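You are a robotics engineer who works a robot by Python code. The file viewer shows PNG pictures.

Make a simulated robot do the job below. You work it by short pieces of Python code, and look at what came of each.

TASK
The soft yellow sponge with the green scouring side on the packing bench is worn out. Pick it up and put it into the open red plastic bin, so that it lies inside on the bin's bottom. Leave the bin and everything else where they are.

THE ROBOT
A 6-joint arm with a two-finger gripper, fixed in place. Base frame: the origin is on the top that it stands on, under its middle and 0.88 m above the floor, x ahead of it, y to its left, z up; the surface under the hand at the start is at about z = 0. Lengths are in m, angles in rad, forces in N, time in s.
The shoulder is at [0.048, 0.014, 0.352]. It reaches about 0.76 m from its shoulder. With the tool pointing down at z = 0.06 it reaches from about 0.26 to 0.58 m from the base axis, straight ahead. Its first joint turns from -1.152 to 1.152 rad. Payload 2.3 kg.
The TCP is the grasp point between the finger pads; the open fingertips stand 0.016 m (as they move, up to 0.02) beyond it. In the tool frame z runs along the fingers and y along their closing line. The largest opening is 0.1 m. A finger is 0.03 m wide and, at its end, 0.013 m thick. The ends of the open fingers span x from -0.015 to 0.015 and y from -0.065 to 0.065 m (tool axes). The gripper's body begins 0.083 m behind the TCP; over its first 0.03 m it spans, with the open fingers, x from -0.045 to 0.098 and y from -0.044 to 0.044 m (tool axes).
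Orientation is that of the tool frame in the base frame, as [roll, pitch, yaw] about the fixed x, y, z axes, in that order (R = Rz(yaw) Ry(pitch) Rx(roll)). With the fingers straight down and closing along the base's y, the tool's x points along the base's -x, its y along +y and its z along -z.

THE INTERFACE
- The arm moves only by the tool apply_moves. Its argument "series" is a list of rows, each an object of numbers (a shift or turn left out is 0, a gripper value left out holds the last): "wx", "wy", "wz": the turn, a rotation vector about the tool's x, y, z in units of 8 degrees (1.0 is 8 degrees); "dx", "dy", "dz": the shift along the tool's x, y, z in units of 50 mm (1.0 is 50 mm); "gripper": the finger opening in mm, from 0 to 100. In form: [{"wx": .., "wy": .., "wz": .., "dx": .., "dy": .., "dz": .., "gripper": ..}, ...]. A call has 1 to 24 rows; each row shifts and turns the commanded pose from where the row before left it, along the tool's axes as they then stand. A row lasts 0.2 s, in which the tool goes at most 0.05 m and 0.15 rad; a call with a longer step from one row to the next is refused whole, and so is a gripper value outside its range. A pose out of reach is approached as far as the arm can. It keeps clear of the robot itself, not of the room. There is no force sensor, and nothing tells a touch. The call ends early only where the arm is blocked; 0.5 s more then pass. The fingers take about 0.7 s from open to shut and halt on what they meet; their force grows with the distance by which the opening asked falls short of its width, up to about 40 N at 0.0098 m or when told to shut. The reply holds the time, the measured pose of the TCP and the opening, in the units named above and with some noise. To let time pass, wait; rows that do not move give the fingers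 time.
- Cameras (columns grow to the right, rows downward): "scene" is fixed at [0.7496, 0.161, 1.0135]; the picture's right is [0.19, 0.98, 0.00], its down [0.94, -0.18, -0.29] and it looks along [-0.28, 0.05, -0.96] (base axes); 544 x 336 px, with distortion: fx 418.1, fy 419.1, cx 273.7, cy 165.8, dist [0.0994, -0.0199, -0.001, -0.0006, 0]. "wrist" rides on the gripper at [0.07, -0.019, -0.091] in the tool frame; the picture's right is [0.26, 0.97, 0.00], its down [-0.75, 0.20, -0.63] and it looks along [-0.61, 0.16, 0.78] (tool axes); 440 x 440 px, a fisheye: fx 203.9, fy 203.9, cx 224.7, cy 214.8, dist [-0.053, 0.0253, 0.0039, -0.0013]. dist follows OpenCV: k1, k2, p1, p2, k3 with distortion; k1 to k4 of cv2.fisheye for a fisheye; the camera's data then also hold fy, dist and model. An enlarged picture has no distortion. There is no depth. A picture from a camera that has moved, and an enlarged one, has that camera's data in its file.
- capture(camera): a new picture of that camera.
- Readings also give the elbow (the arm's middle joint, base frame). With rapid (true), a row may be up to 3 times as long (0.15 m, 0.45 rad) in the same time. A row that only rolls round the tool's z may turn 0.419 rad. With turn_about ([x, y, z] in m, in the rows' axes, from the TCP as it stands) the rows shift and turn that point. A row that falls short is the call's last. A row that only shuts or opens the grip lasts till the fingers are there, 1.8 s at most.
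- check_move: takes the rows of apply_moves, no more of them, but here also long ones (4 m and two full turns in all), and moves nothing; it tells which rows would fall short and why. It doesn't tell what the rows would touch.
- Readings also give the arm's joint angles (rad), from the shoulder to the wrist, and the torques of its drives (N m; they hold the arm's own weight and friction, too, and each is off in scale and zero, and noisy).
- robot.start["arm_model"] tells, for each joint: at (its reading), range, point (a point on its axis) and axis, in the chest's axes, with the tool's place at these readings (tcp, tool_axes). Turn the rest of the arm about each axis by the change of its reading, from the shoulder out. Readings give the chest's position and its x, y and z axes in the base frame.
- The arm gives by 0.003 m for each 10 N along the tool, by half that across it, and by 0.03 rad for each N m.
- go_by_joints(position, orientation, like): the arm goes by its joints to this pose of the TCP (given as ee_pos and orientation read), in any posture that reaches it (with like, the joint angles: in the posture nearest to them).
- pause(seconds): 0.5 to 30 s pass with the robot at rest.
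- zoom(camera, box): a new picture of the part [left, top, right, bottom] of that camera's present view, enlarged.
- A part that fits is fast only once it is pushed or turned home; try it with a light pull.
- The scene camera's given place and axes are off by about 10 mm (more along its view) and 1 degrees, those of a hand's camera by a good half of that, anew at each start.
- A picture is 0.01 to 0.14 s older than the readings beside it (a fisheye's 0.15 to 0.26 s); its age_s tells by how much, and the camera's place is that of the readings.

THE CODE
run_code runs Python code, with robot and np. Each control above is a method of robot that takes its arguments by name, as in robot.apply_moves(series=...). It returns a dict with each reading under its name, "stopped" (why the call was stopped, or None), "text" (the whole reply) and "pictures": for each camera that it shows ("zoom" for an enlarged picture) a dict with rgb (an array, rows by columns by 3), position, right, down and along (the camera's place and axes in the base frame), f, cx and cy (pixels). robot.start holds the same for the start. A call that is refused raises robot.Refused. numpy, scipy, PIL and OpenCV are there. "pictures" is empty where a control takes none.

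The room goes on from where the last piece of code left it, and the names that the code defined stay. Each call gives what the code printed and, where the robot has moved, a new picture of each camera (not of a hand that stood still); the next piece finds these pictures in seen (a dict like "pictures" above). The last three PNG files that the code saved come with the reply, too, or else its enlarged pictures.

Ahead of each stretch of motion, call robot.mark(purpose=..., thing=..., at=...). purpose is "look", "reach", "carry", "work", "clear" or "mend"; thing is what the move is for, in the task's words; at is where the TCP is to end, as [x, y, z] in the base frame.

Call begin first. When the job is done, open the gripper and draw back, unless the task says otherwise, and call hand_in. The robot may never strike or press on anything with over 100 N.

Request:
begin()

```text
The code runs in /workdir/runs/start0.
t: 0.0
ee_pos: [0.296, 0.0877, 0.3774]
orientation: [3.138, 0.002, 3.141]
finger_gap: 0.1003
joint angles: [-0.284, -0.017, 0.0, 1.93, 0.003, 1.225, 0.283]
joint torques: [0.07, -4.31, 0.48, -3.65, 0.07, 0.02, 0.05]
elbow: [0.0676, 0.0175, 0.6466]
chest position: [-0.0006, 0.0, 0.3529]
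chest axes: [[1.0, 0.0, 0.0], [0.0, 1.0, 0.0], [0.0, 0.0, 1.0]]
at 0 s; pictures: scene, wrist
```

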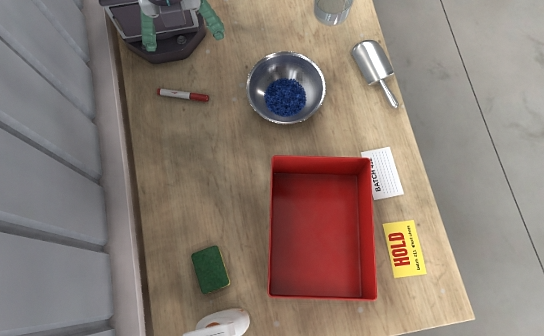

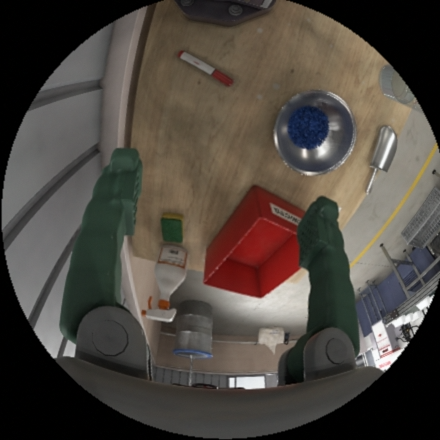

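```python
import json
from PIL import Image
print({k:v for k,v in robot.start.items() if k not in('pictures',)})
for k,p in robot.start['pictures'].items():
    print(k,{a:b for a,b in p.items() if a!='rgb'})
z1=robot.zoom(camera='scene',box=[170,230,270,336])
z2=robot.zoom(camera='scene',box=[240,130,440,320])
z3=robot.zoom(camera='wrist',box=[130,190,230,330])
for z in (z1,z2,z3): print({a:b for a,b in z['pictures']['zoom'].items() if a!='rgb'}, z['pictures']['zoom']['rgb'].shape)
```

```text
{'stopped': None, 'text': 't: 0.0\nee_pos: [0.296, 0.0877, 0.3774]\norientation: [3.138, 0.002, 3.141]\nfinger_gap: 0.1003\njoint angles: [-0.284, -0.017, 0.0, 1.93, 0.003, 1.225, 0.283]\njoint torques: [0.07, -4.31, 0.48, -3.65, 0.07, 0.02, 0.05]\nelbow: [0.0676, 0.0175, 0.6466]\nchest position: [-0.0006, 0.0, 0.3529]\nchest axes: [[1.0, 0.0, 0.0], [0.0, 1.0, 0.0], [0.0, 0.0, 1.0]]', 't': 0.0, 'ee_pos': [0.296, 0.0877, 0.3774], 'orientation': [3.138, 0.002, 3.141], 'finger_gap': 0.1003, 'joint angles': [-0.284, -0.017, 0.0, 1.93, 0.003, 1.225, 0.283], 'joint torques': [0.07, -4.31, 0.48, -3.65, 0.07, 0.02, 0.05], 'elbow': [0.0676, 0.0175, 0.6466], 'chest position': [-0.0006, 0.0, 0.3529], 'chest axes': [[1.0, 0.0, 0.0], [0.0, 1.0, 0.0], [0.0, 0.0, 1.0]], 'arm_model': {'at': [-0.28379, -0.0171, 0.0, 1.93068, 0.00297, 1.22574, 0.28292], 'range': [[-1.11701, 1.11701], [-1.46608, 2.05949], [0.0, 0.0], [0.03491, 2.56563], [-2.86234, 2.86234], [-2.00713, 2.00713], [-3.00197, 3.00197]], 'point': [[0.0, 0.0, -0.112], [0.048, 0.014, 0.0], [0.0465, 0.0136, 0.0891], [0.0681, 0.0199, 0.2974], [0.1469, 0.0428, 0.2958], [0.2963, 0.0864, 0.2403], [0.2963, 0.0866, 0.1773]], 'axis': [[0.0, 0.0, -1.0], [-0.28, 0.96, 0.0], [0.0, 0.0, 0.0], [-0.28, 0.96, 0.0], [0.9041, 0.2637, -0.3362], [-0.279, 0.9603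, 0.0028], [0.0013, 0.0032, -1.0]], 'slides': [False, False, False, False, False, False, False], 'tcp': [0.2965, 0.0871, 0.0273], 'tool_axes': [[-1.0, 0.0002, -0.0013], [0.0002, 1.0, 0.0032], [0.0013, 0.0032, -1.0]]}}
scene {'position': array([0.7496, 0.161 , 1.0135]), 'right': array([0.1894, 0.9819, 0.    ]), 'down': array([ 0.9407, -0.1815, -0.2866]), 'along': array([-0.2814,  0.0543, -0.9581]), 'f': 418.1, 'cx': 273.7, 'cy': 165.8, 'fy': 419.1, 'dist': array([ 0.0994, -0.0199, -0.001 , -0.0006,  0.    ]), 'model': 'radial', 'age_s': 0.097}
wrist {'position': array([0.226 , 0.0686, 0.4707]), 'right': array([-0.2569,  0.9664,  0.002 ]), 'down': array([0.7491, 0.1979, 0.6323]), 'along': array([ 0.6106,  0.164 , -0.7747]), 'f': 203.9, 'cx': 224.7, 'cy': 214.8, 'fy': 203.9, 'dist': array([-0.053 ,  0.0253,  0.0039, -0.0013]), 'model': 'fisheye', 'age_s': 0.211}
{'position': array([0.7496, 0.161 , 1.0135]), 'right': array([0.1894, 0.9819, 0.    ]), 'down': array([ 0.9407, -0.1815, -0.2866]), 'along': array([-0.2814,  0.0543, -0.9581]), 'f': 1340.2, 'cx': 442.5, 'cy': -204.0, 'age_s': 0.097} (333, 544, 3)
{'position': array([0.7496, 0.161 , 1.0135]), 'right': array([0.1894, 0.9819, 0.    ]), 'down': array([ 0.9407, -0.1815, -0.2866]), 'along': array([-0.2814,  0.0543, -0.9581]), 'f': 741.5, 'cx': 156.5, 'cy': 63.2, 'age_s': 0.097} (333, 544, 3)
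{'position': array([0.226 , 0.0686, 0.4707]), 'right': array([-0.2569,  0.9664,  0.002 ]), 'down': array([0.7491, 0.1979, 0.6323]), 'along': array([ 0.6106,  0.164 , -0.7747]), 'f': 518.5, 'cx': 364.6, 'cy': 69.0, 'age_s': 0.211} (440, 440, 3)
at 0 s; pictures: 002_zoom.png, 003_zoom.png, 004_zoom.png
```

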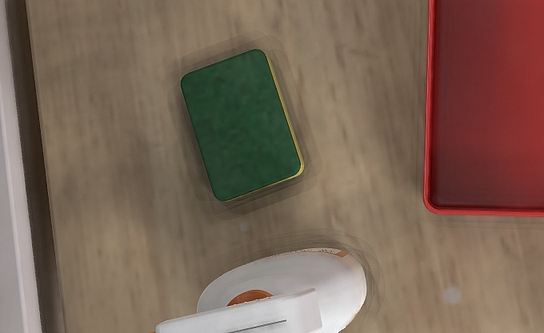

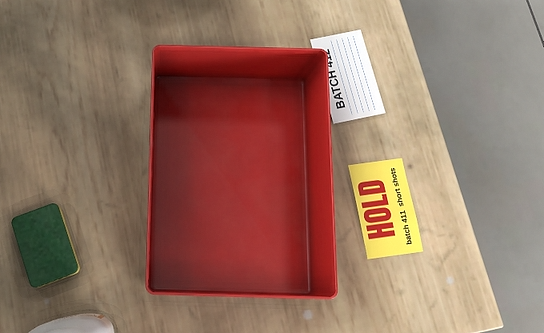

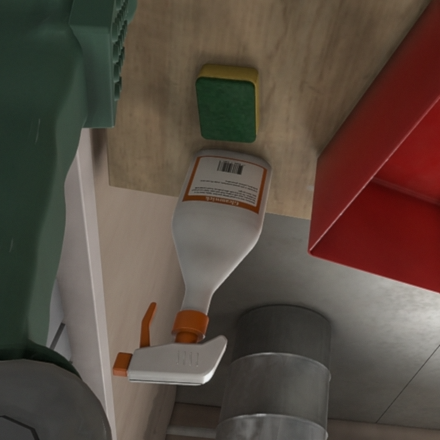

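```python
import cv2
def ray(p,u,v):
    if p.get('model')=='fisheye':
        K=np.array([[p['f'],0,p['cx']],[0,p['fy'],p['cy']],[0,0,1.]])
        xy=cv2.fisheye.undistortPoints(np.array([[[u,v]]],float),K,np.array(p['dist'],float))[0,0]
    elif 'dist' in p:
        K=np.array([[p['f'],0,p['cx']],[0,p['fy'],p['cy']],[0,0,1.]])
        xy=cv2.undistortPoints(np.array([[[u,v]]],float),K,np.array(p['dist'],float))[0,0]
    else:
        xy=[(u-p['cx'])/p['f'],(v-p['cy'])/p['f']]
    d=xy[0]*np.array(p['right'])+xy[1]*np.array(p['down'])+np.array(p['along'])
    return np.array(p['position']),d/np.linalg.norm(d)
def onz(p,u,v,z):
    o,d=ray(p,u,v); return o+d*(z-o[2])/d[2]
def tri(*rs):
    A=np.zeros((3,3));b=np.zeros(3)
    for o,d in rs:
        M=np.eye(3)-np.outer(d,d);A+=M;b+=M@o
    x=np.linalg.solve(A,b)
    return x,[np.linalg.norm((np.eye(3)-np.outer(d,d))@(x-o)) for o,d in rs]
np.set_printoptions(precision=4,suppress=True)
Z1,Z2,Z3=[z['pictures']['zoom'] for z in (z1,z2,z3)]
S=robot.start['pictures']['scene'];W=robot.start['pictures']['wrist']
sc=[(179,76),(264,46),(303,173),(218,204)]
wc=[(195,76),(256,81),(256,143),(200,139)]
for a,b in zip(sc,wc):
    print(tri(ray(Z1,*a),ray(Z3,*b)), onz(Z1,*a,0.03), onz(Z3,*b,0.03))
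print('bin rim')
for a in [(153,45),(329,49),(338,298),(145,293)]:
    print(onz(Z2,*a,0.1),onz(Z2,*a,0.13))
print('bin bottom')
for a in [(157,77),(303,79),(309,293),(154,290)]:
    print(onz(Z2,*a,0.0))
print(tri(ray(Z2,145,293),ray(Z3,309,252)))
z4=robot.zoom(camera='wrist',box=[190,170,340,320])
z5=robot.zoom(camera='scene',box=[140,270,270,336])
z6=robot.zoom(camera='scene',box=[60,0,260,130])
```

```text
(array([ 0.6314, -0.0137,  0.0291]), [np.float64(0.003744157710955279), np.float64(0.003744157710955272)]) [ 0.6316 -0.0097  0.03  ] [ 0.631  -0.0173  0.03  ]
(array([0.622 , 0.0512, 0.0286]), [np.float64(0.0023173739511749805), np.float64(0.0023173739511749944)]) [0.6221 0.0537 0.03  ] [0.6211 0.049  0.03  ]
(array([0.7154, 0.065 , 0.0357]), [np.float64(0.002854455509148929), np.float64(0.002854455509148915)]) [0.715  0.0673 0.03  ] [0.7223 0.0621 0.03  ]
(array([0.7245, 0.0009, 0.0363]), [np.float64(0.005343214029938706), np.float64(0.005343214029938714)]) [0.7244 0.0054 0.03  ] [ 0.7327 -0.0055  0.03  ]
bin rim
[0.4563 0.213  0.1   ] [0.4659 0.2113 0.13  ]
[0.5047 0.4355 0.1   ] [0.5128 0.4264 0.13  ]
[0.8043 0.3676 0.1   ] [0.8025 0.3608 0.13  ]
[0.7559 0.146  0.1   ] [0.7557 0.1465 0.13  ]
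bin bottom
[0.4721 0.2153 0.    ]
[0.5142 0.4179 0.    ]
[0.7971 0.3546 0.    ]
[0.7551 0.1566 0.    ]
(array([0.7557, 0.1459, 0.1468]), [np.float64(0.0008783247797962629), np.float64(0.0008783247797961994)])
at 0 s; pictures: 005_zoom.png, 006_zoom.png, 007_zoom.png
```

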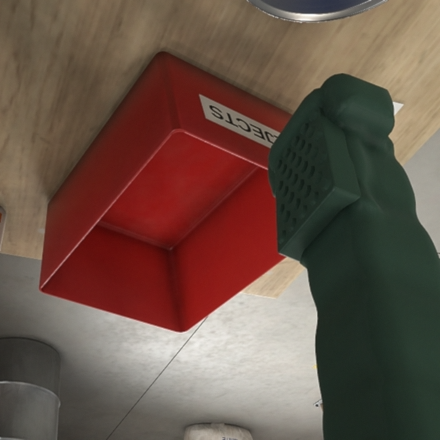

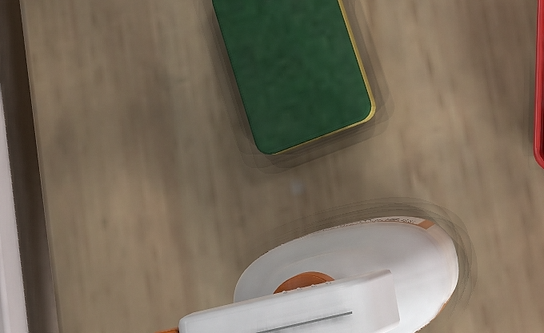

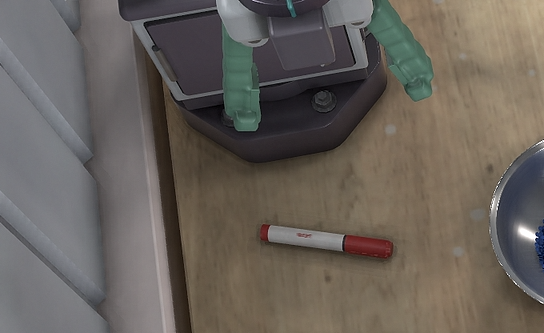

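```python
Z4=z4['pictures']['zoom'];Z5=z5['pictures']['zoom']
print('A',tri(ray(Z2,154,46),ray(Z4,178,129)))
print('D',tri(ray(Z2,146,292),ray(Z4,39,290)))
print('C',tri(ray(Z2,337,297),ray(Z4,182,332)))
print('Cb',tri(ray(Z2,309,292),ray(Z4,172,249)))
print('Ab',onz(Z4,163,51,0))
print('bottle base',onz(Z3,200,150,0),onz(Z3,268,157,0))
print('bottle head',tri(ray(Z5,392,272),ray(Z3,208,382)), tri(ray(Z5,182,318),ray(Z3,130,380)))
z7=robot.zoom(camera='scene',box=[120,0,240,70])
z8=robot.zoom(camera='wrist',box=[0,120,440,440])
Image.fromarray(z7['pictures']['zoom']['rgb']).resize((1088,666),Image.LANCZOS).save('a.png')
Image.fromarray(W['rgb']).resize((1100,1100),Image.LANCZOS).save('b.png')
```

```text
A (array([0.4714, 0.2132, 0.1448]), [np.float64(0.0019476066671775952), np.float64(0.001947606667177568)])
D (array([0.7551, 0.1458, 0.1482]), [np.float64(0.00229110528672457), np.float64(0.0022911052867245945)])
C (array([0.8008, 0.3524, 0.1526]), [np.float64(0.002532279021388419), np.float64(0.0025322790213882455)])
Cb (array([0.7947, 0.351 , 0.0225]), [np.float64(0.0004246296836114169), np.float64(0.0004246296836113587)])
Ab [0.4752 0.2208 0.    ]
bottle base [ 0.789  -0.0092  0.    ] [ 0.7798  0.081  -0.    ]
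bottle head (array([0.7828, 0.0763, 0.2772]), [np.float64(0.011910099863277086), np.float64(0.011910099863277105)]) (array([0.783, 0.001, 0.282]), [np.float64(0.005678795497796952), np.float64(0.005678795497796923)])
at 0 s; pictures: a.png, b.png
```

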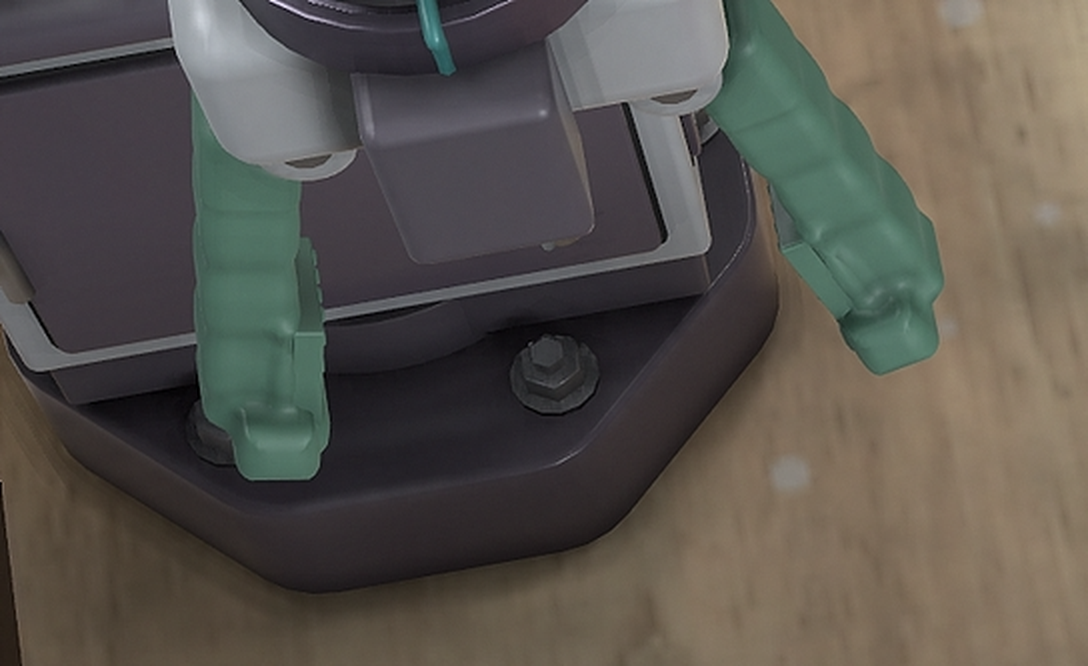

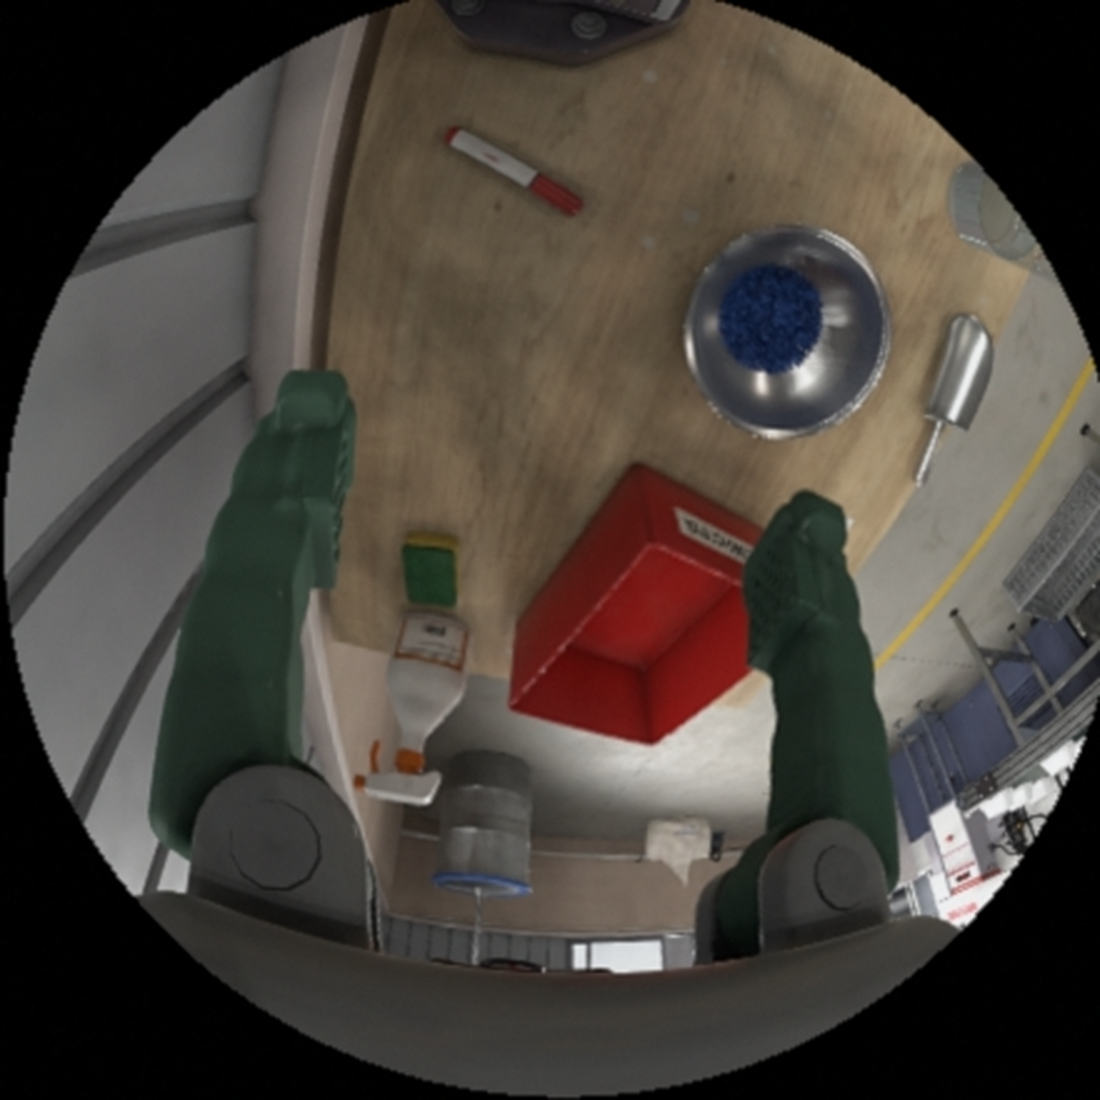

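```python
from scipy.spatial.transform import Rotation as Ro, Slerp
from scipy.optimize import least_squares
AM=robot.start['arm_model']; CH=np.array(robot.start['chest position'])
def fk(q,full=False):
    R=np.eye(3);t=np.zeros(3);pts=[]
    for i in range(7):
        a=np.array(AM['axis'][i]);p=np.array(AM['point'][i])
        pts.append(R@p+t+CH)
        if np.linalg.norm(a)<.5: continue
        Ri=Ro.from_rotvec(a/np.linalg.norm(a)*(q[i]-AM['at'][i])).as_matrix()
        t=t+R@(p-Ri@p);R=R@Ri
    P=R@np.array(AM['tcp'])+t+CH; T=R@np.array(AM['tool_axes']).T
    return (P,T,pts) if full else (P,T)
lo=np.array([r[0] for r in AM['range']])-1e-6;hi=np.array([r[1] for r in AM['range']])+1e-6
def ik(P,T,q0):
    def f(q):
        p,r=fk(q);return np.r_[p-P,0.2*Ro.from_matrix(r@T.T).as_rotvec()]
    s=least_squares(f,np.clip(q0,lo+1e-7,hi-1e-7),bounds=(lo,hi));return s.x,np.linalg.norm(s.fun)
R0=np.diag([-1.,1,-1])
def Rt(yaw,tilt,roll=0):
    return Ro.from_euler('z',yaw,degrees=True).as_matrix()@Ro.from_euler('y',-tilt,degrees=True).as_matrix()@R0@Ro.from_euler('z',roll,degrees=True).as_matrix()
def pose(r): return np.array(r['ee_pos']),Ro.from_euler('xyz',r['orientation']).as_matrix()
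def row(P0,T0,P1,T1,g=None):
    d=T0.T@(P1-P0)/0.05; w=Ro.from_matrix(T0.T@T1).as_rotvec()/np.radians(8)
    r=dict(dx=float(d[0]),dy=float(d[1]),dz=float(d[2]),wx=float(w[0]),wy=float(w[1]),wz=float(w[2]))
    if g is not None:r['gripper']=float(g)
    return r
Pc,Tc=pose(robot.start); q0=np.array(robot.start['joint angles'])
for t in (20,25,28,30,33,36):
    P=np.array([0.667,0.026,0.029]);T=Rt(8.9,t)
    q,e=ik(P,T,q0)
    print(t,q,round(e,4),robot.check_move(series=[row(Pc,Tc,P,T)])['text'])
```

```text
20 [-0.0254  1.6682 -0.      0.2998  0.0613  0.784  -0.164 ] 0.0134 would fall short: row 1 (row 1: the arm is stretched; short by 0.022 m and 0.017 rad; no clear posture reaches the last pose from here; it does with the tool turned by [0.087, -0.524, 0.0] rad about the base axes)
25 [-0.021   1.6444  0.      0.3814  0.0902  0.6735 -0.1919] 0.0035 every row is in reach
28 [ 0.0013  1.5446  0.      0.6509 -2.8621 -0.4493  2.7528] 0.0117 every row is in reach
30 [-0.0169  1.5591  0.      0.6174  0.1598  0.4492 -0.2642] 0.0004 every row is in reach
33 [-0.0145  1.525   0.      0.7273  0.241   0.3265 -0.3471] 0.0 every row is in reach
36 [-0.0121  1.5013 -0.      0.8176  0.4028  0.2159 -0.5105] 0.0 every row is in reach
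at 0 s; pictures: scene, wrist
```

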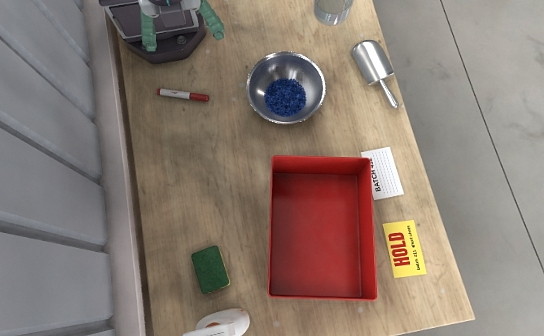

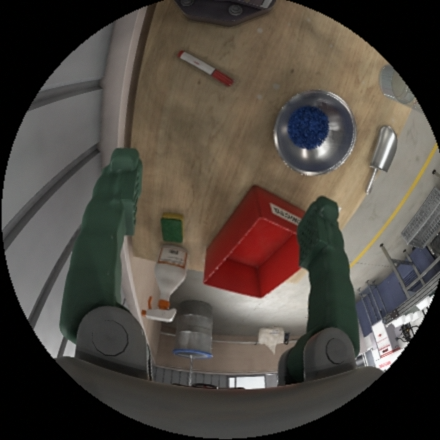

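```python
from scipy.optimize import minimize
A=np.array([0.4705,0.2125]);bu=np.array([0.7551,0.1458])-A;L=np.linalg.norm(bu);bu/=L;bv=np.array([-bu[1],bu[0]]);Wd=0.213;H=0.148
def wall_dist(X):
    u=(X[:,:2]-A)@bu;v=(X[:,:2]-A)@bv
    inside=np.minimum(np.minimum(u,L-u),np.minimum(v,Wd-v))-0.005
    dz=np.maximum(X[:,2]-H,0)
    return np.where(dz>0,np.hypot(np.maximum(inside,0),dz),inside)
def boxpts(x,y,z,n=3):
    return np.array([[a,b,c] for a in np.linspace(*x,n) for b in np.linspace(*y,n) for c in np.linspace(*z,n)])
cyl=np.array([[r*np.cos(a),r*np.sin(a),z] for z,r in [(-0.083,.045),(-.098,.045),(-.113,.045),(-.13,.048),(-.15,.05),(-.17,.05),(-.19,.05),(-.213,.05)] for a in np.linspace(0,2*np.pi,16,endpoint=False)])
fing=boxpts((-.015,.015),(-.06,.06),(-.083,.02))
cam=boxpts((.045,.098),(-.044,.02),(-.125,-.083),4)
G=np.vstack([cyl,fing,cam])
def sponge_in_tool(Tg,Pg):
    c=np.array([0.673,0.027,0.015]);Rs=Ro.from_euler('z',8.9,degrees=True).as_matrix()
    X=boxpts((-.047,.047),(-.031,.031),(-.015,.015),2)@Rs.T+c
    return (X-Pg)@Tg, Tg.T@np.array([0,0,1.])
def reach(P,T):
    w=P-0.213*T[:,2]; return np.hypot(np.hypot(w[0],w[1])-0.05,w[2]-0.353)
print(reach(np.array([0.667,0.026,0.029]),Rt(8.9,25)))
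def best(roll0,h,maxtilt,tg=27,rmax=0.538):
    Tg=Rt(8.9,tg,roll0);SP,n=sponge_in_tool(Tg,np.array([0.665,0.026,0.029]))
    out=[]
    for rl in (-90,-45,0,45,90):
        def un(x): return x[:3],Rt(x[3]*100,x[4]*100,x[5]*100)
        def con(x):
            P,T=un(x);X=np.vstack([G,SP])@T.T+P
            return np.r_[wall_dist(X)-x[6],rmax-reach(P,T),h-(SP@T.T+P)[:,2].min(),X[:,2].min()-0.006,(T@n)[2]-np.cos(np.radians(maxtilt))]
        s=minimize(lambda x:-x[6],[.62,.28,.07,.3,.2,(roll0+rl)/100,0],constraints=dict(type='ineq',fun=con),method='SLSQP',options=dict(maxiter=200))
        if con(s.x).min()>-1e-3: out.append((s.x[6],s.x,np.degrees(np.arccos((un(s.x)[1]@n)[2]))))
    out.sort(key=lambda a:-a[0]);return out[0]
for roll0 in (0,180):
    for h in (0.01,0.03,0.05,0.08):
        for mt in (15,30,45):
            c,x,ti=best(roll0,h,mt);print(roll0,h,mt,'clear',round(c,4),x[:3],(x[3:6]*100).round(0),round(ti))
```

```text
0.5441843358900061
0 0.01 15 clear 0.0048 [0.652  0.2583 0.0503] [ 4. 41.  8.] 15
0 0.01 30 clear 0.012 [0.5665 0.3069 0.0658] [ 56.  20. -79.] 30
0 0.01 45 clear 0.0312 [0.6168 0.2817 0.0748] [ 14.  28. 112.] 45
0 0.03 15 clear 0.009 [0.6563 0.2643 0.0709] [ 8. 40. 13.] 15
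0 0.03 30 clear 0.0172 [0.6702 0.2954 0.0764] [18. 51. 12.] 25
0 0.03 45 clear 0.0372 [0.624  0.2827 0.0945] [ 16.  29. 109.] 45
0 0.05 15 clear 0.012 [0.6599 0.2663 0.0909] [ 8. 40. 12.] 15
0 0.05 30 clear 0.0291 [0.5865 0.2759 0.1065] [ 29.  17. -84.] 30
0 0.05 45 clear 0.0446 [0.6326 0.2828 0.1136] [ 14.  31. 104.] 45
0 0.08 15 clear 0.0282 [0.5863 0.2766 0.1242] [ 12.  17. -31.] 15
0 0.08 30 clear 0.045 [0.6083 0.2848 0.1347] [ 24.  23. -75.] 30
0 0.08 45 clear 0.0558 [0.6203 0.2846 0.1451] [ 16.  27. 116.] 45
180 0.01 15 clear 0.0199 [0.6044 0.2942 0.0495] [ 30.  27. 213.] 15
180 0.01 30 clear 0.0254 [0.5989 0.3014 0.0635] [ 37.  26. 251.] 30
180 0.01 45 clear 0.0261 [0.599  0.3033 0.0641] [ 40.  27. 253.] 31
180 0.03 15 clear 0.0293 [0.6147 0.2886 0.0685] [ 22.  28. 147.] 15
180 0.03 30 clear 0.0334 [0.6199 0.2885 0.0797] [ 22.  29. 117.] 28
180 0.03 45 clear 0.0335 [0.6284 0.2829 0.0822] [ 16.  31. 110.] 33
180 0.05 15 clear 0.0389 [0.6311 0.2852 0.0874] [ 12.  33. 152.] 15
180 0.05 30 clear 0.0406 [0.6286 0.2888 0.1   ] [ 22.  31. 116.] 30
180 0.05 45 clear 0.0407 [0.6289 0.2876 0.1019] [ 20.  31. 111.] 32
180 0.08 15 clear 0.0451 [0.6177 0.2822 0.1203] [ 26.  26. 146.] 15
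180 0.08 30 clear 0.0524 [0.6264 0.2804 0.1294] [ 19.  28. 119.] 27
180 0.08 45 clear 0.0524 [0.6264 0.2804 0.1294] [ 19.  28. 119.] 27
at 0 s; pictures: none, as the robot has not moved
```

```python
def rows_from(path,P0,T0,g=None):
    out=[]
    for i,(P,T) in enumerate(path):
        out.append(row(P0,T0,P,T,None if g is None else g[i]));P0,T0=P,T
    return out
def stats(rs):
    return max(np.linalg.norm([r['dx'],r['dy'],r['dz']])*.05 for r in rs),max(np.linalg.norm([r['wx'],r['wy'],r['wz']])*np.radians(8) for r in rs)
def prof(n,k=3):
    v=np.minimum(1,np.minimum(np.arange(1,n+1),np.arange(n,0,-1))/k);return np.cumsum(v)/v.sum()
TG=Rt(8.9,28,180);PG=np.array([0.666,0.025,0.029]);PP=PG-0.09*TG[:,2]
path=[(Pc+(PP-Pc)*s,Rt(8.9*s,28*s,180*s)) for s in prof(24,3)]
rs=rows_from(path,Pc,Tc);print(stats(rs),PP)
q=q0.copy()
for i,(P,T) in enumerate(path):
    q,e=ik(P,T,q)
    if i%4==3:print(q,round(e,4))
print(ik(PG,TG,q))
print(robot.check_move(series=rs)['text'])
```

```text
(np.float64(0.019543964911561212), np.float64(0.13828631276026487)) [0.6243 0.0185 0.1085]
[-0.2339  0.1146  0.      1.9479 -0.0164  1.014   0.6492] 0.0
[-0.1722  0.3057  0.      1.9137 -0.0272  0.7679  1.1404] 0.0
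[-0.1193  0.5138  0.      1.8201 -0.0187  0.5635  1.6269] 0.0
[-0.0733  0.7337  0.      1.6615  0.0268  0.4133  2.0866] 0.0
[-0.0329  0.9681  0.      1.4251  0.1283  0.3306  2.4993] 0.0
[-0.0056  1.164   0.      1.1742  0.221   0.3265  2.7994] 0.0
(array([-0.014 ,  1.5744,  0.    ,  0.566 ,  0.1467,  0.5152,  2.8866]), np.float64(0.0021610804260299176))
every row is in reach
at 0 s; pictures: scene, wrist
```

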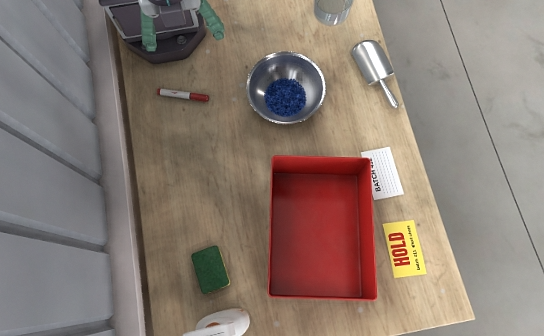

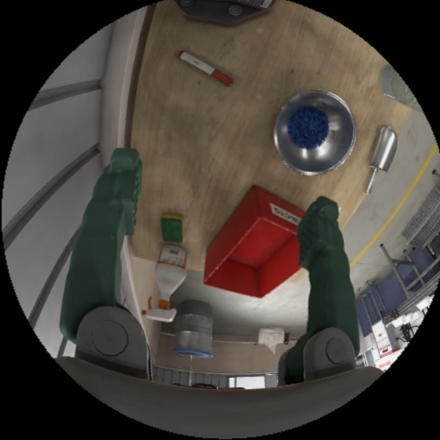

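```python
robot.mark(purpose='reach',thing='sponge',at=[float(v) for v in PG])
r=robot.apply_moves(series=rs);print(r['text'])
Pc,Tc=PP,TG
Pm,Tm=pose(r);print(Pm-Pc,Ro.from_matrix(Tm@Tc.T).as_rotvec())
```

```text
t: 5.2
ee_pos: [0.623, 0.0167, 0.1094]
orientation: [-3.138, -0.487, 0.156]
finger_gap: 0.1003
joint angles: [0.0, 1.157, 0.0, 1.183, 0.239, 0.328, 2.779]
joint torques: [0.07, -11.97, 0.31, -3.07, 0.22, -0.59, 0.0]
elbow: [0.3281, -0.0, 0.4452]
joints allow a turn about the tool's z of: [0.175, -5.76]
chest position: [-0.0006, 0.0, 0.3529]
chest axes: [[1.0, 0.0, 0.0], [0.0, 1.0, 0.0], [0.0, 0.0, 1.0]]
[-0.0013 -0.0018  0.0009] [0.0029 0.0022 0.0023]
at 5 s; pictures: scene, wrist
```

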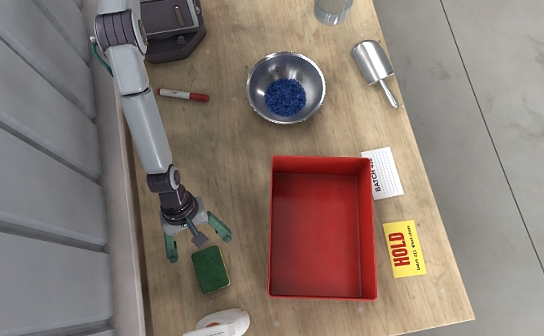

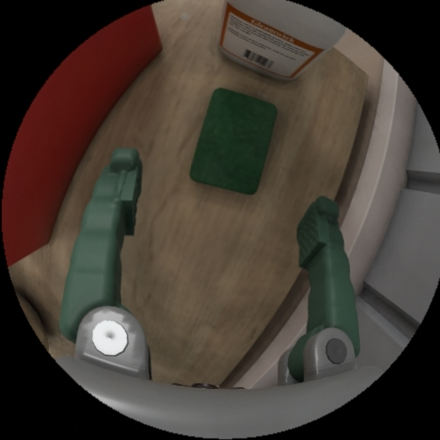

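```python
W1=seen['wrist'];S1=seen['scene']
za=robot.zoom(camera='wrist',box=[170,70,300,200])['pictures']['zoom']
zb=robot.zoom(camera='scene',box=[120,150,280,310])['pictures']['zoom']
print({a:b for a,b in za.items() if a!='rgb'})
def proj(p,X):
    X=np.atleast_2d(X)-p['position'];c=np.c_[X@p['right'],X@p['down'],X@p['along']]
    if 'dist' not in p: return c[:,:2]/c[:,2:]*p['f']+[p['cx'],p['cy']]
    K=np.array([[p['f'],0,p['cx']],[0,p['fy'],p['cy']],[0,0,1.]])
    if p['model']=='fisheye': return cv2.fisheye.projectPoints(c[None],np.zeros(3),np.zeros(3),K,np.array(p['dist'],float))[0][0]
    return cv2.projectPoints(c,np.zeros(3),np.zeros(3),K,np.array(p['dist'],float))[0][:,0]
def green_rect(p,z,seed):
    im=p['rgb'].astype(int);m=((im[...,1]>im[...,0]*1.25+2)&(im[...,1]>im[...,2]*1.1)).astype(np.uint8)
    m=cv2.morphologyEx(m,cv2.MORPH_CLOSE,np.ones((3,3)));n,lab=cv2.connectedComponents(m);mm=(lab==lab[seed[1],seed[0]]).astype(np.uint8)
    c=max(cv2.findContours(mm,cv2.RETR_EXTERNAL,cv2.CHAIN_APPROX_NONE)[0],key=len)[:,0]
    X=np.array([onz(p,u,v,z)[:2] for u,v in c]);return cv2.minAreaRect((X*1000).astype(np.float32))
for z in (0.025,0.03,0.035):
    print(z,green_rect(za,z,(220,220)),green_rect(Z1,z,(240,125)),green_rect(Z3,z,(228,110)))
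```

```text
{'position': array([0.6395, 0.0366, 0.2218]), 'right': array([ 0.3763, -0.9189,  0.1179]), 'down': array([-0.9147, -0.3483,  0.2053]), 'along': array([-0.1476, -0.185 , -0.9715]), 'f': 501.8, 'cx': 183.1, 'cy': 476.3, 'age_s': 0.225}
0.025 ((683.6060180664062, 17.80127716064453), (101.46473693847656, 69.090576171875), 7.560032367706299) ((672.5054321289062, 27.575695037841797), (93.86710357666016, 64.20201873779297), 9.215245246887207) ((681.9150390625, 20.815622329711914), (100.54484558105469, 65.09352111816406), 7.943579196929932)
0.03 ((682.4854125976562, 18.278888702392578), (98.88693237304688, 67.33523559570312), 7.560025691986084) ((672.8954467773438, 28.250572204589844), (93.39227294921875, 63.877254486083984), 9.215265274047852) ((676.8003540039062, 21.35167694091797), (99.4168701171875, 64.36328125), 7.943592071533203)
0.035 ((681.36474609375, 18.75648307800293), (96.30906677246094, 65.57989501953125), 7.560027599334717) ((673.285400390625, 28.92544937133789), (92.91751098632812, 63.552520751953125), 9.21526050567627) ((671.685791015625, 21.88773536682129), (98.28897857666016, 63.63304901123047), 7.943587779998779)
at 5 s; pictures: 021_zoom.png, 022_zoom.png
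```

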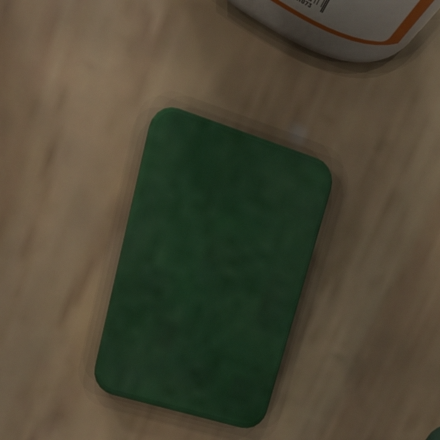

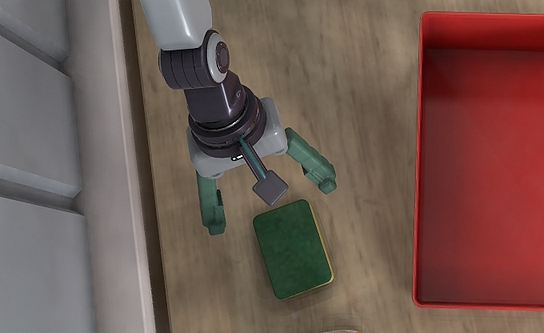

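```python
tips=np.array([[0,.058,.016],[0,-.058,.016],[0,.05,0],[0,-.05,0],[0,0,0],[.07,-.019,-.091],[0,0,-.213]])@Tm.T+Pm
print(tips);print(proj(zb,tips));print(proj(W1,tips[:5]))
zc=robot.zoom(camera='scene',box=[150,200,250,280])['pictures']['zoom']
def draw(p,X,name,s=2):
    im=cv2.resize(p['rgb'],None,fx=s,fy=s,interpolation=cv2.INTER_CUBIC)
    for u,v in proj(p,X):
        if np.isfinite(u) and abs(u)<5000 and abs(v)<5000: cv2.circle(im,(int((u+.5)*s),int((v+.5)*s)),3,(255,255,0),-1)
    Image.fromarray(im).save(name)
fe=np.array([[x,y,.016] for x in(-.008,.008) for y in(-.065,-.052,.052,.065)]+[[0,.05,0],[0,-.05,0]])@Tm.T+Pm
draw(zc,np.vstack([fe,tips[4:]]),'a.png');draw(W1,np.vstack([fe,tips[4:5]]),'b.png',3)
```

```text
[[ 0.6395 -0.0394  0.0951]
 [ 0.6213  0.0752  0.0954]
 [ 0.6309 -0.0327  0.1092]
 [ 0.6151  0.0661  0.1096]
 [ 0.623   0.0167  0.1094]
 [ 0.6391  0.0381  0.2226]
 [ 0.5247  0.0005  0.2976]]
[[212.1555 224.6575]
 [319.9955 185.6252]
 [214.4475 213.721 ]
 [308.6605 179.7275]
 [261.8037 196.6342]
 [265.5938 196.1919]
 [186.9278  60.0607]]
[[301.7203 215.4244]
 [134.7459 179.0852]
 [298.4535 228.7769]
 [137.5913 195.3723]
 [222.6228 212.94  ]]
at 5 s; pictures: a.png, b.png
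```

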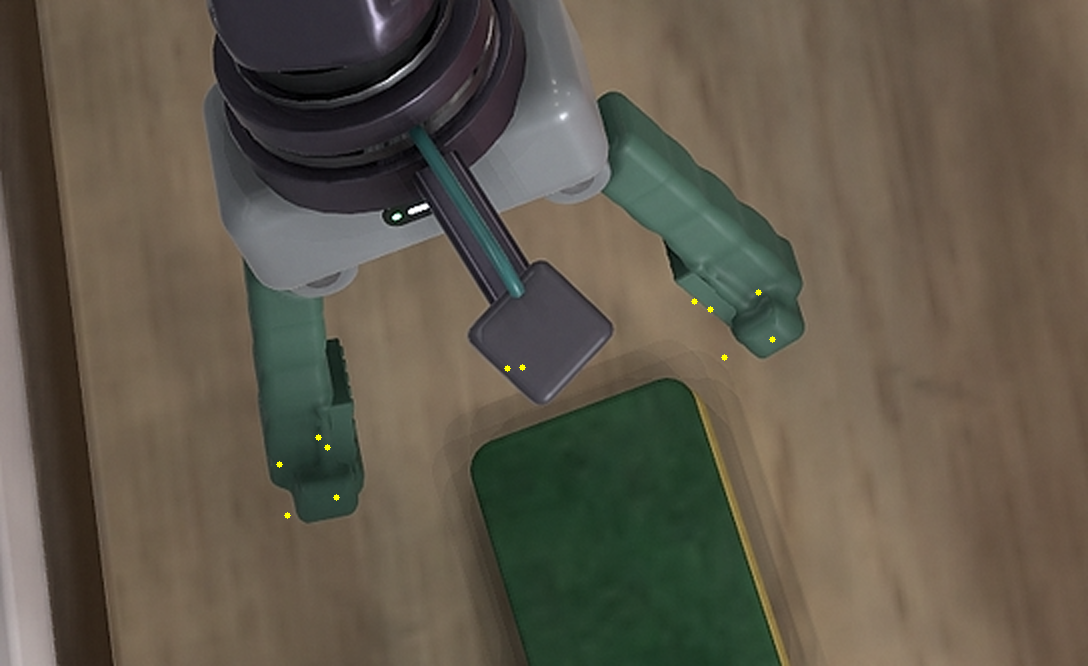

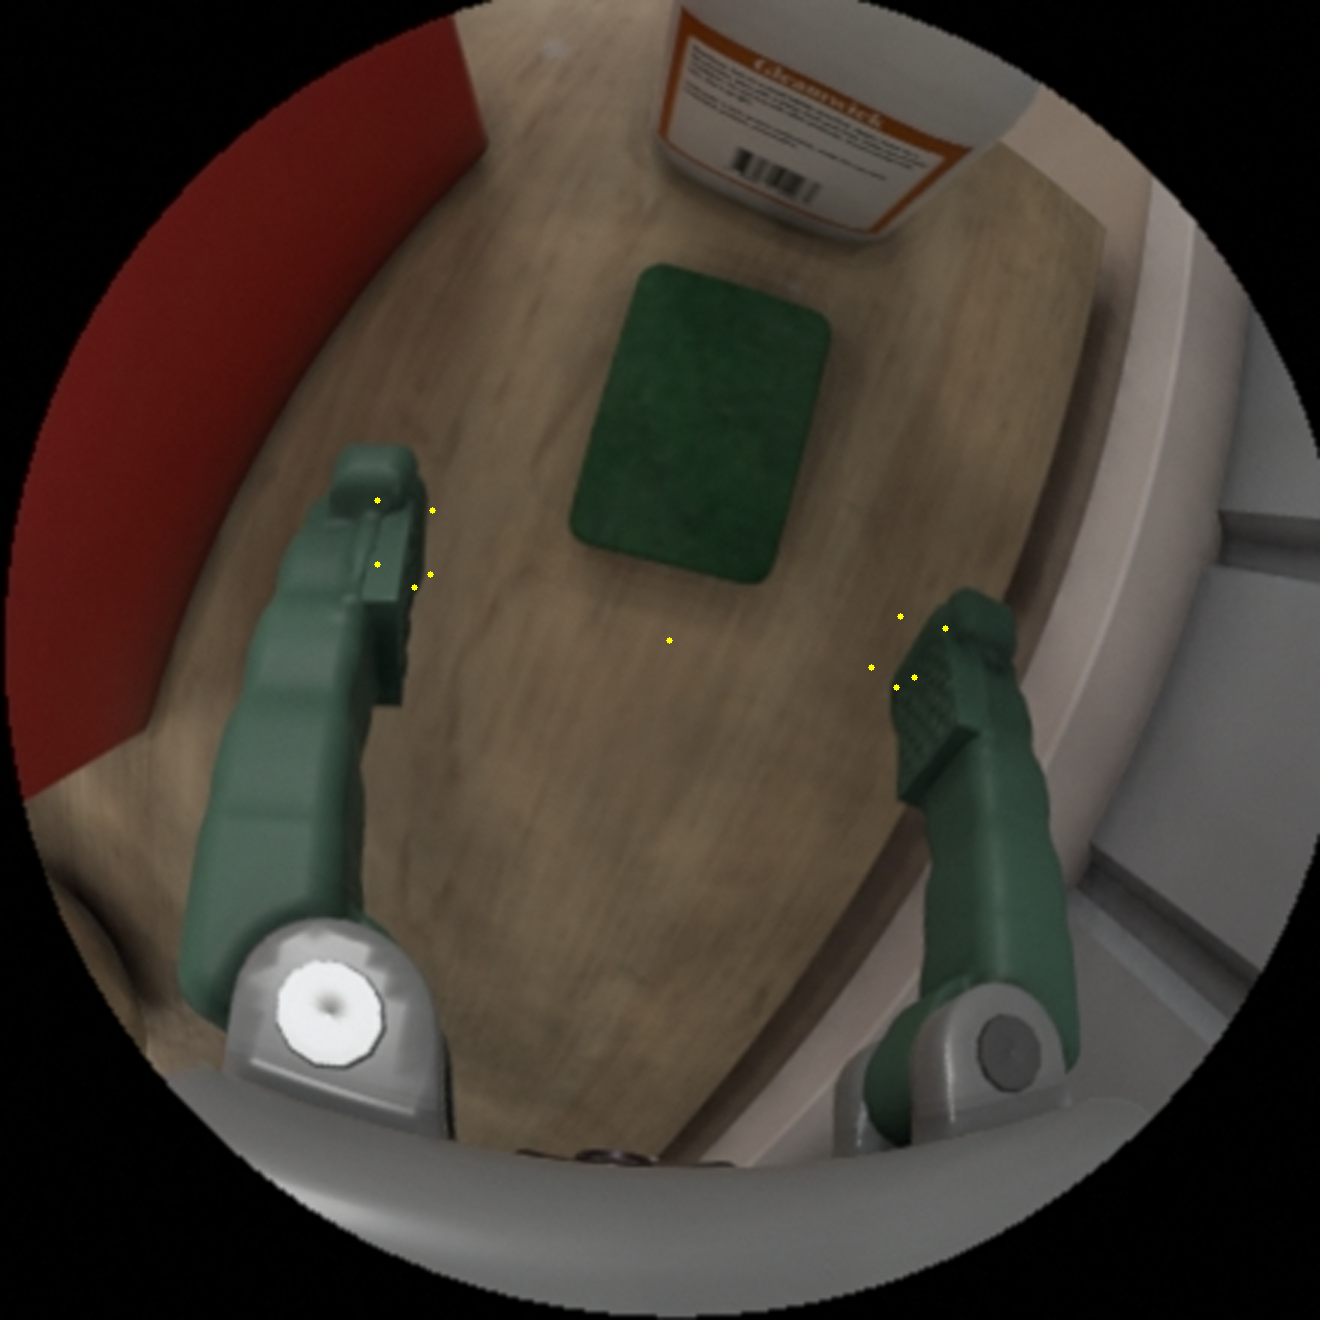

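```python
for zt in (0.03,0.035):
    top=onz(Z3,228,78.5,zt);o,d=ray(Z3,230,66);print(top,o+d*(top[0]-o[0])/d[0])
print('spot',tri(ray(za,300,131),ray(Z5,296,188)),onz(za,300,131,0),onz(Z5,296,188,0))
print('spot2',onz(W1,553/3-.5,48/3-.5,0),onz(Z1,451,295,0))
print('bin D bottom',onz(W1,487/3-.5,147/3-.5,0),'A bottom',onz(W1,146/3-.5,730/3-.5,0),'A bottom start',onz(Z4,163,51,0))
TG=Rt(8.3,28,180);PG=np.array([0.669,0.0195,0.029])
print(reach(PG,TG),(boxpts((-.015,.015),(-.06,.06),(.02,.02))@TG.T+PG)[:,2].min())
sl=Slerp([0,1],Ro.from_matrix([Tc,TG]))
rs=rows_from([(Pc+(PG-Pc)*s,sl(s).as_matrix()) for s in prof(7,3)],Pc,Tc)
print(stats(rs),robot.check_move(series=rs)['text'])
```

```text
[0.6254 0.0184 0.03  ] [0.6254 0.0164 0.0085]
[0.6208 0.019  0.035 ] [0.6208 0.017  0.0137]
spot (array([0.7426, 0.0139, 0.0245]), [np.float64(0.006224312040716971), np.float64(0.0062243120407169715)]) [0.7559 0.004  0.    ] [0.7425 0.0167 0.    ]
spot2 [0.8378 0.1487 0.    ] [0.8163 0.1543 0.    ]
bin D bottom [ 0.7716  0.1464 -0.    ] A bottom [0.4758 0.2193 0.    ] A bottom start [0.4752 0.2208 0.    ]
0.5375433997615364 0.004298974701033097
(np.float64(0.018240401846445705), np.float64(0.002094395102393246)) every row is in reach
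at 5 s; pictures: scene, wrist
```

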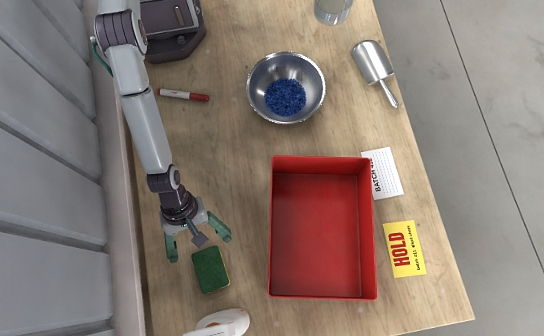

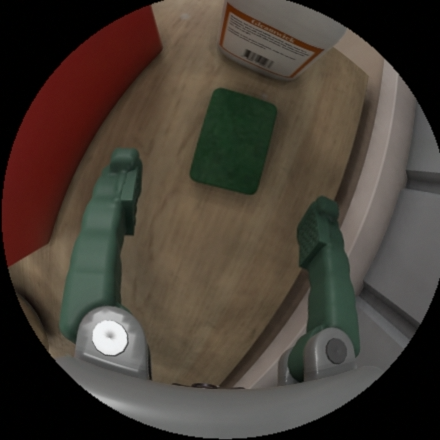

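```python
def rect_px(p,z,seed):
    (cx,cy),(a,b),an=green_rect(p,z,seed);e=np.array([np.cos(np.radians(an)),np.sin(np.radians(an))]);f=np.array([-e[1],e[0]])
    return proj(p,[np.r_[(np.array([cx,cy])+i*a/2*e+j*b/2*f)/1000,z] for i,j in[(-1,-1),(-1,1),(1,1),(1,-1)]])
P_s,T_s=pose(robot.start)
def corr(p,x,T=None):
    q=dict(p)
    if T is None: dp=x[:3];dR=Ro.from_rotvec(x[3:6]).as_matrix()
    else: dp=T@x[6:9];dR=Ro.from_rotvec(T@x[9:12]).as_matrix()
    q['position']=p['position']+dp
    for k in('right','down','along'):q[k]=dR@p[k]
    return q
obs=[]  # name,pic,T,uv,sigma(rad)
for p,T,seed in[(Z1,None,(240,125)),(Z3,T_s,(228,110)),(za,Tm,(220,220))]:
    for i,uv in enumerate(rect_px(p,.028,seed)):obs.append((f's{i}',p,T,uv,.001 if T is None else .003))
Z7=z7['pictures']['zoom'];Z6=z6['pictures']['zoom']
obs+=[('g1',Z5,None,(296,188),.001),('g1',za,Tm,(300,131),.004),('g2',Z1,None,(451,295),.001),('g2',W1,Tm,(184,15.5),.006),
('A',Z2,None,(154,46),.002),('A',Z4,T_s,(178,129),.004),('D',Z2,None,(146,292),.002),('D',Z4,T_s,(39,290),.004),('C',Z2,None,(337,297),.002),('C',Z4,T_s,(182,332),.004),
('gA',W1,Tm,(48.2,242.8),.008),('gA',Z4,T_s,(163,51),.005),
('g3',Z6,None,(390,131),.001),('g3',W,T_s,(649/2.5-.5,76/2.5-.5),.005),('g4',Z6,None,(458,253),.001),('g4',W,T_s,(647/2.5-.5,241/2.5-.5),.005),('g5',Z6,None,(482,221),.001),('g5',W,T_s,(690/2.5-.5,215/2.5-.5),.005),
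('gT',W1,Tm,(1105/3-.5,230/3-.5),.008),('gT',Z3,T_s,(107,186),.005),
('nR',zc,None,(164,248),.0015),('nR',W1,Tm,(982/3,615/3),.02),('nL',zc,None,(385,164),.0015),('nL',W1,Tm,(372/3,472/3),.02)]
names=sorted(set(o[0] for o in obs));ix={n:12+3*i for i,n in enumerate(names)}
x0=np.r_[np.zeros(12),np.concatenate([tri(*[ray(o[1],*o[3]) for o in obs if o[0]==n])[0] for n in names])]
def res(x):
    r_=list(x[:3]/.008)+list(x[3:6]/.012)+list(x[6:9]/.005)+list(x[9:12]/.007)
    g=lambda n:x[ix[n]:ix[n]+3]
    for n,p,T,uv,s in obs:
        o,d=ray(corr(p,x,T),*uv);v=g(n)-o;r_+=list(np.cross(d,v/np.linalg.norm(v))/s)
    r_+=[g(n)[2]/.001 for n in names if n[0]=='g']+[(g(f's{i}')[2]-g('s0')[2])/.001 for i in(1,2,3)]+[(g(n)[2]-g('A')[2])/.001 for n in'CD']
    a=Tm.T@(g('nR')-Pm);b=Tm.T@(g('nL')-Pm);r_+=list((a-b*[1,-1,1])/.002)
    return np.array(r_)
s=least_squares(res,x0,loss='soft_l1');XC=s.x;print(XC[:12],2*s.cost)
for n in names:print(n,XC[ix[n]:ix[n]+3])
print('sponge',np.mean([XC[ix[f's{i}']:ix[f's{i}']+3] for i in range(4)],0),Tm.T@(XC[ix['nR']:ix['nR']+3]-Pm))
```

```text
[ 0.0065 -0.0005  0.0189 -0.006  -0.0008 -0.0135 -0.007  -0.0016  0.0045
  0.0025  0.0018 -0.0025] 20.45505348350516
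A [0.4739 0.2111 0.1434]
C [0.8117 0.3536 0.1434]
D [0.7617 0.142  0.1434]
g1 [0.7479 0.007  0.0001]
g2 [0.8251 0.1465 0.0002]
g3 [0.0958 0.1041 0.0001]
g4 [ 0.2522  0.1501 -0.0001]
g5 [ 0.2204  0.181  -0.0003]
gA [0.477  0.2154 0.    ]
gT [ 0.8949 -0.1314  0.    ]
nL [0.6295 0.0787 0.1113]
nR [ 0.6485 -0.0403  0.1107]
s0 [ 0.6342 -0.0183  0.0303]
s1 [0.6253 0.0458 0.0302]
s2 [0.7195 0.0589 0.0305]
s3 [ 0.7285 -0.0052  0.0303]
sponge [0.6769 0.0203 0.0303] [0.015  0.0603 0.0063]
at 5 s; pictures: none, as the robot has not moved
```

```python
TG=Rt(8.0,28,180);PG=np.array([0.6695,0.0205,0.028])
sl=Slerp([0,1],Ro.from_matrix([Tc,TG]))
rs=rows_from([(Pc+(PG-Pc)*s,sl(s).as_matrix()) for s in prof(7,3)],Pc,Tc)+[dict(gripper=53.)]
robot.mark(purpose='reach',thing='sponge',at=[float(v) for v in PG])
r=robot.apply_moves(series=rs);print(r['text'],r['stopped'])
Pc,Tc=PG,TG
Pm2,Tm2=pose(r);print(Pm2-Pc,Ro.from_matrix(Tm2@Tc.T).as_rotvec())
```

```text
t: 7.7
ee_pos: [0.6689, 0.0198, 0.0288]
orientation: [-3.138, -0.485, 0.139]
finger_gap: 0.054
joint angles: [-0.009, 1.625, 0.0, 0.438, 0.113, 0.6, 2.932]
joint torques: [-0.34, -11.87, 0.51, -3.87, 0.08, -0.4, 0.08]
elbow: [0.3457, 0.0036, 0.3096]
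joints allow a turn about the tool's z of: [0.0, -5.934]
chest position: [-0.0006, 0.0, 0.3529]
chest axes: [[1.0, 0.0, 0.0], [0.0, 1.0, 0.0], [0.0, 0.0, 1.0]] None
[-0.0006 -0.0007  0.0008] [0.0026 0.0041 0.0011]
at 8 s; pictures: scene, wrist
```

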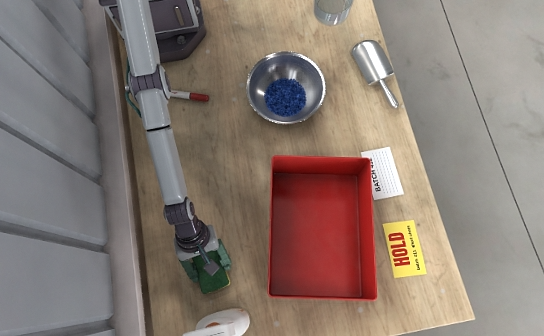

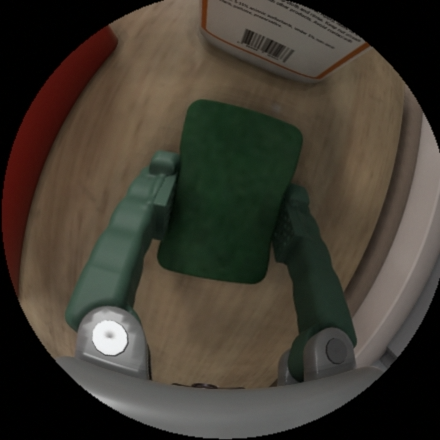

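```python
W2=seen['wrist']
zd=robot.zoom(camera='scene',box=[130,180,290,320])['pictures']['zoom']
ze=robot.zoom(camera='wrist',box=[120,80,340,300])['pictures']['zoom']
Zc2=corr(Z2,XC)
cs=[onz(Zc2,*a,0.1434) for a in[(152,44),(330,48),(339,299),(144,294)]];print(np.array(cs))
print(np.array([onz(Zc2,*a,0.003) for a in [(157,77),(303,79),(309,293),(154,290)]]))
A=cs[0][:2];bu=cs[3][:2]-A;L=np.linalg.norm(bu);bu/=L;bv=np.array([-bu[1],bu[0]]);Wd=(cs[1][:2]-A)@bv;H=0.145;print(L,Wd,np.degrees(np.arctan2(bu[1],bu[0])))
X=boxpts((-.0475,.0475),(-.0325,.0325),(-.015,.015),2)@Ro.from_euler('z',8,degrees=True).as_matrix().T+[.677,.020,.015]
SP=(X-Pm2)@Tm2;nS=Tm2.T@[0,0,1.]
G=np.vstack([cyl,boxpts((-.015,.015),(-.057,.057),(-.083,.02)),cam,boxpts((-.022,.022),(-.046,.046),(-.113,-.083))])
def un(x): return x[:3],Rt(x[3]*100,x[4]*100,x[5]*100)
for h in(0.006,0.015,0.025):
  for mt in(3,8,15):
    def con(x):
        P,T=un(x);X=np.vstack([G,SP])@T.T+P
        return np.r_[wall_dist(X)-x[6],.540-reach(P,T),h-(SP@T.T+P)[:,2].min(),X[:,2].min()-0.005,(T@nS)[2]-np.cos(np.radians(mt))]
    s=minimize(lambda x:-x[6],[.61,.29,.04,.3,.27,1.7,0],constraints=dict(type='ineq',fun=con),bounds=[(None,None)]*5+[(1.2,1.8),(None,None)],method='SLSQP',options=dict(maxiter=300))
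    P,T=un(s.x);print(h,mt,round(s.x[6],4),P,(s.x[3:6]*100).round(1),ik(P,T,np.array([-.4,1.5,0,.6,0,.5,2.6]))[0])
```

```text
[[0.4707 0.2086 0.1434]
 [0.5216 0.4265 0.1434]
 [0.814  0.356  0.1434]
 [0.7636 0.1391 0.1434]]
[[0.476  0.2132 0.003 ]
 [0.5218 0.418  0.003 ]
 [0.8078 0.3501 0.003 ]
 [0.7625 0.1498 0.003 ]]
0.30100812775869656 0.22375710698401594 -13.340111343906628
0.006 3 0.0172 [0.6002 0.2866 0.0379] [ 30.4  24.8 179.3] [-0.4302  1.6066  0.      0.4274  0.0734  0.6733  2.9787]
0.006 8 0.0192 [0.6022 0.2839 0.0422] [ 26.4  24.6 163.7] [-0.4371  1.6078  0.      0.4034  0.0151  0.6991  2.8248]
0.006 15 0.0205 [0.608  0.2686 0.0473] [  8.5  25.1 146.8] [-0.4563  1.6067  0.      0.3872 -0.1903  0.7361  2.9834]
0.015 3 0.0212 [0.6068 0.2927 0.0461] [ 31.6  27.2 174. ] [-0.4319  1.6037  0.      0.4144  0.0899  0.6512  2.8599]
0.015 8 0.023 [0.6101 0.2879 0.0495] [ 25.7  27.  163. ] [-0.4393  1.6008  0.      0.405   0.0068  0.6622  2.8321]
0.015 15 0.0257 [0.6081 0.2804 0.0564] [ 21.8  24.9 146.8] [-0.4394  1.5796  0.      0.4091 -0.0368  0.7161  2.6424]
0.025 3 0.0262 [0.6197 0.2943 0.0564] [ 26.8  30.5 177.6] [-0.4296  1.5822  0.      0.4469  0.0711  0.5756  2.9987]
0.025 8 0.0281 [0.619  0.3023 0.0597] [ 33.1  31.6 166.1] [-0.4302  1.5971  0.      0.4057  0.1371  0.5942  2.6602]
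0.025 15 0.0293 [0.6247 0.3017 0.0623] [ 30.4  33.  152.9] [-0.4333  1.5973  0.      0.4059  0.0992  0.5651  2.5028]
at 8 s; pictures: 028_zoom.png, 029_zoom.png
```

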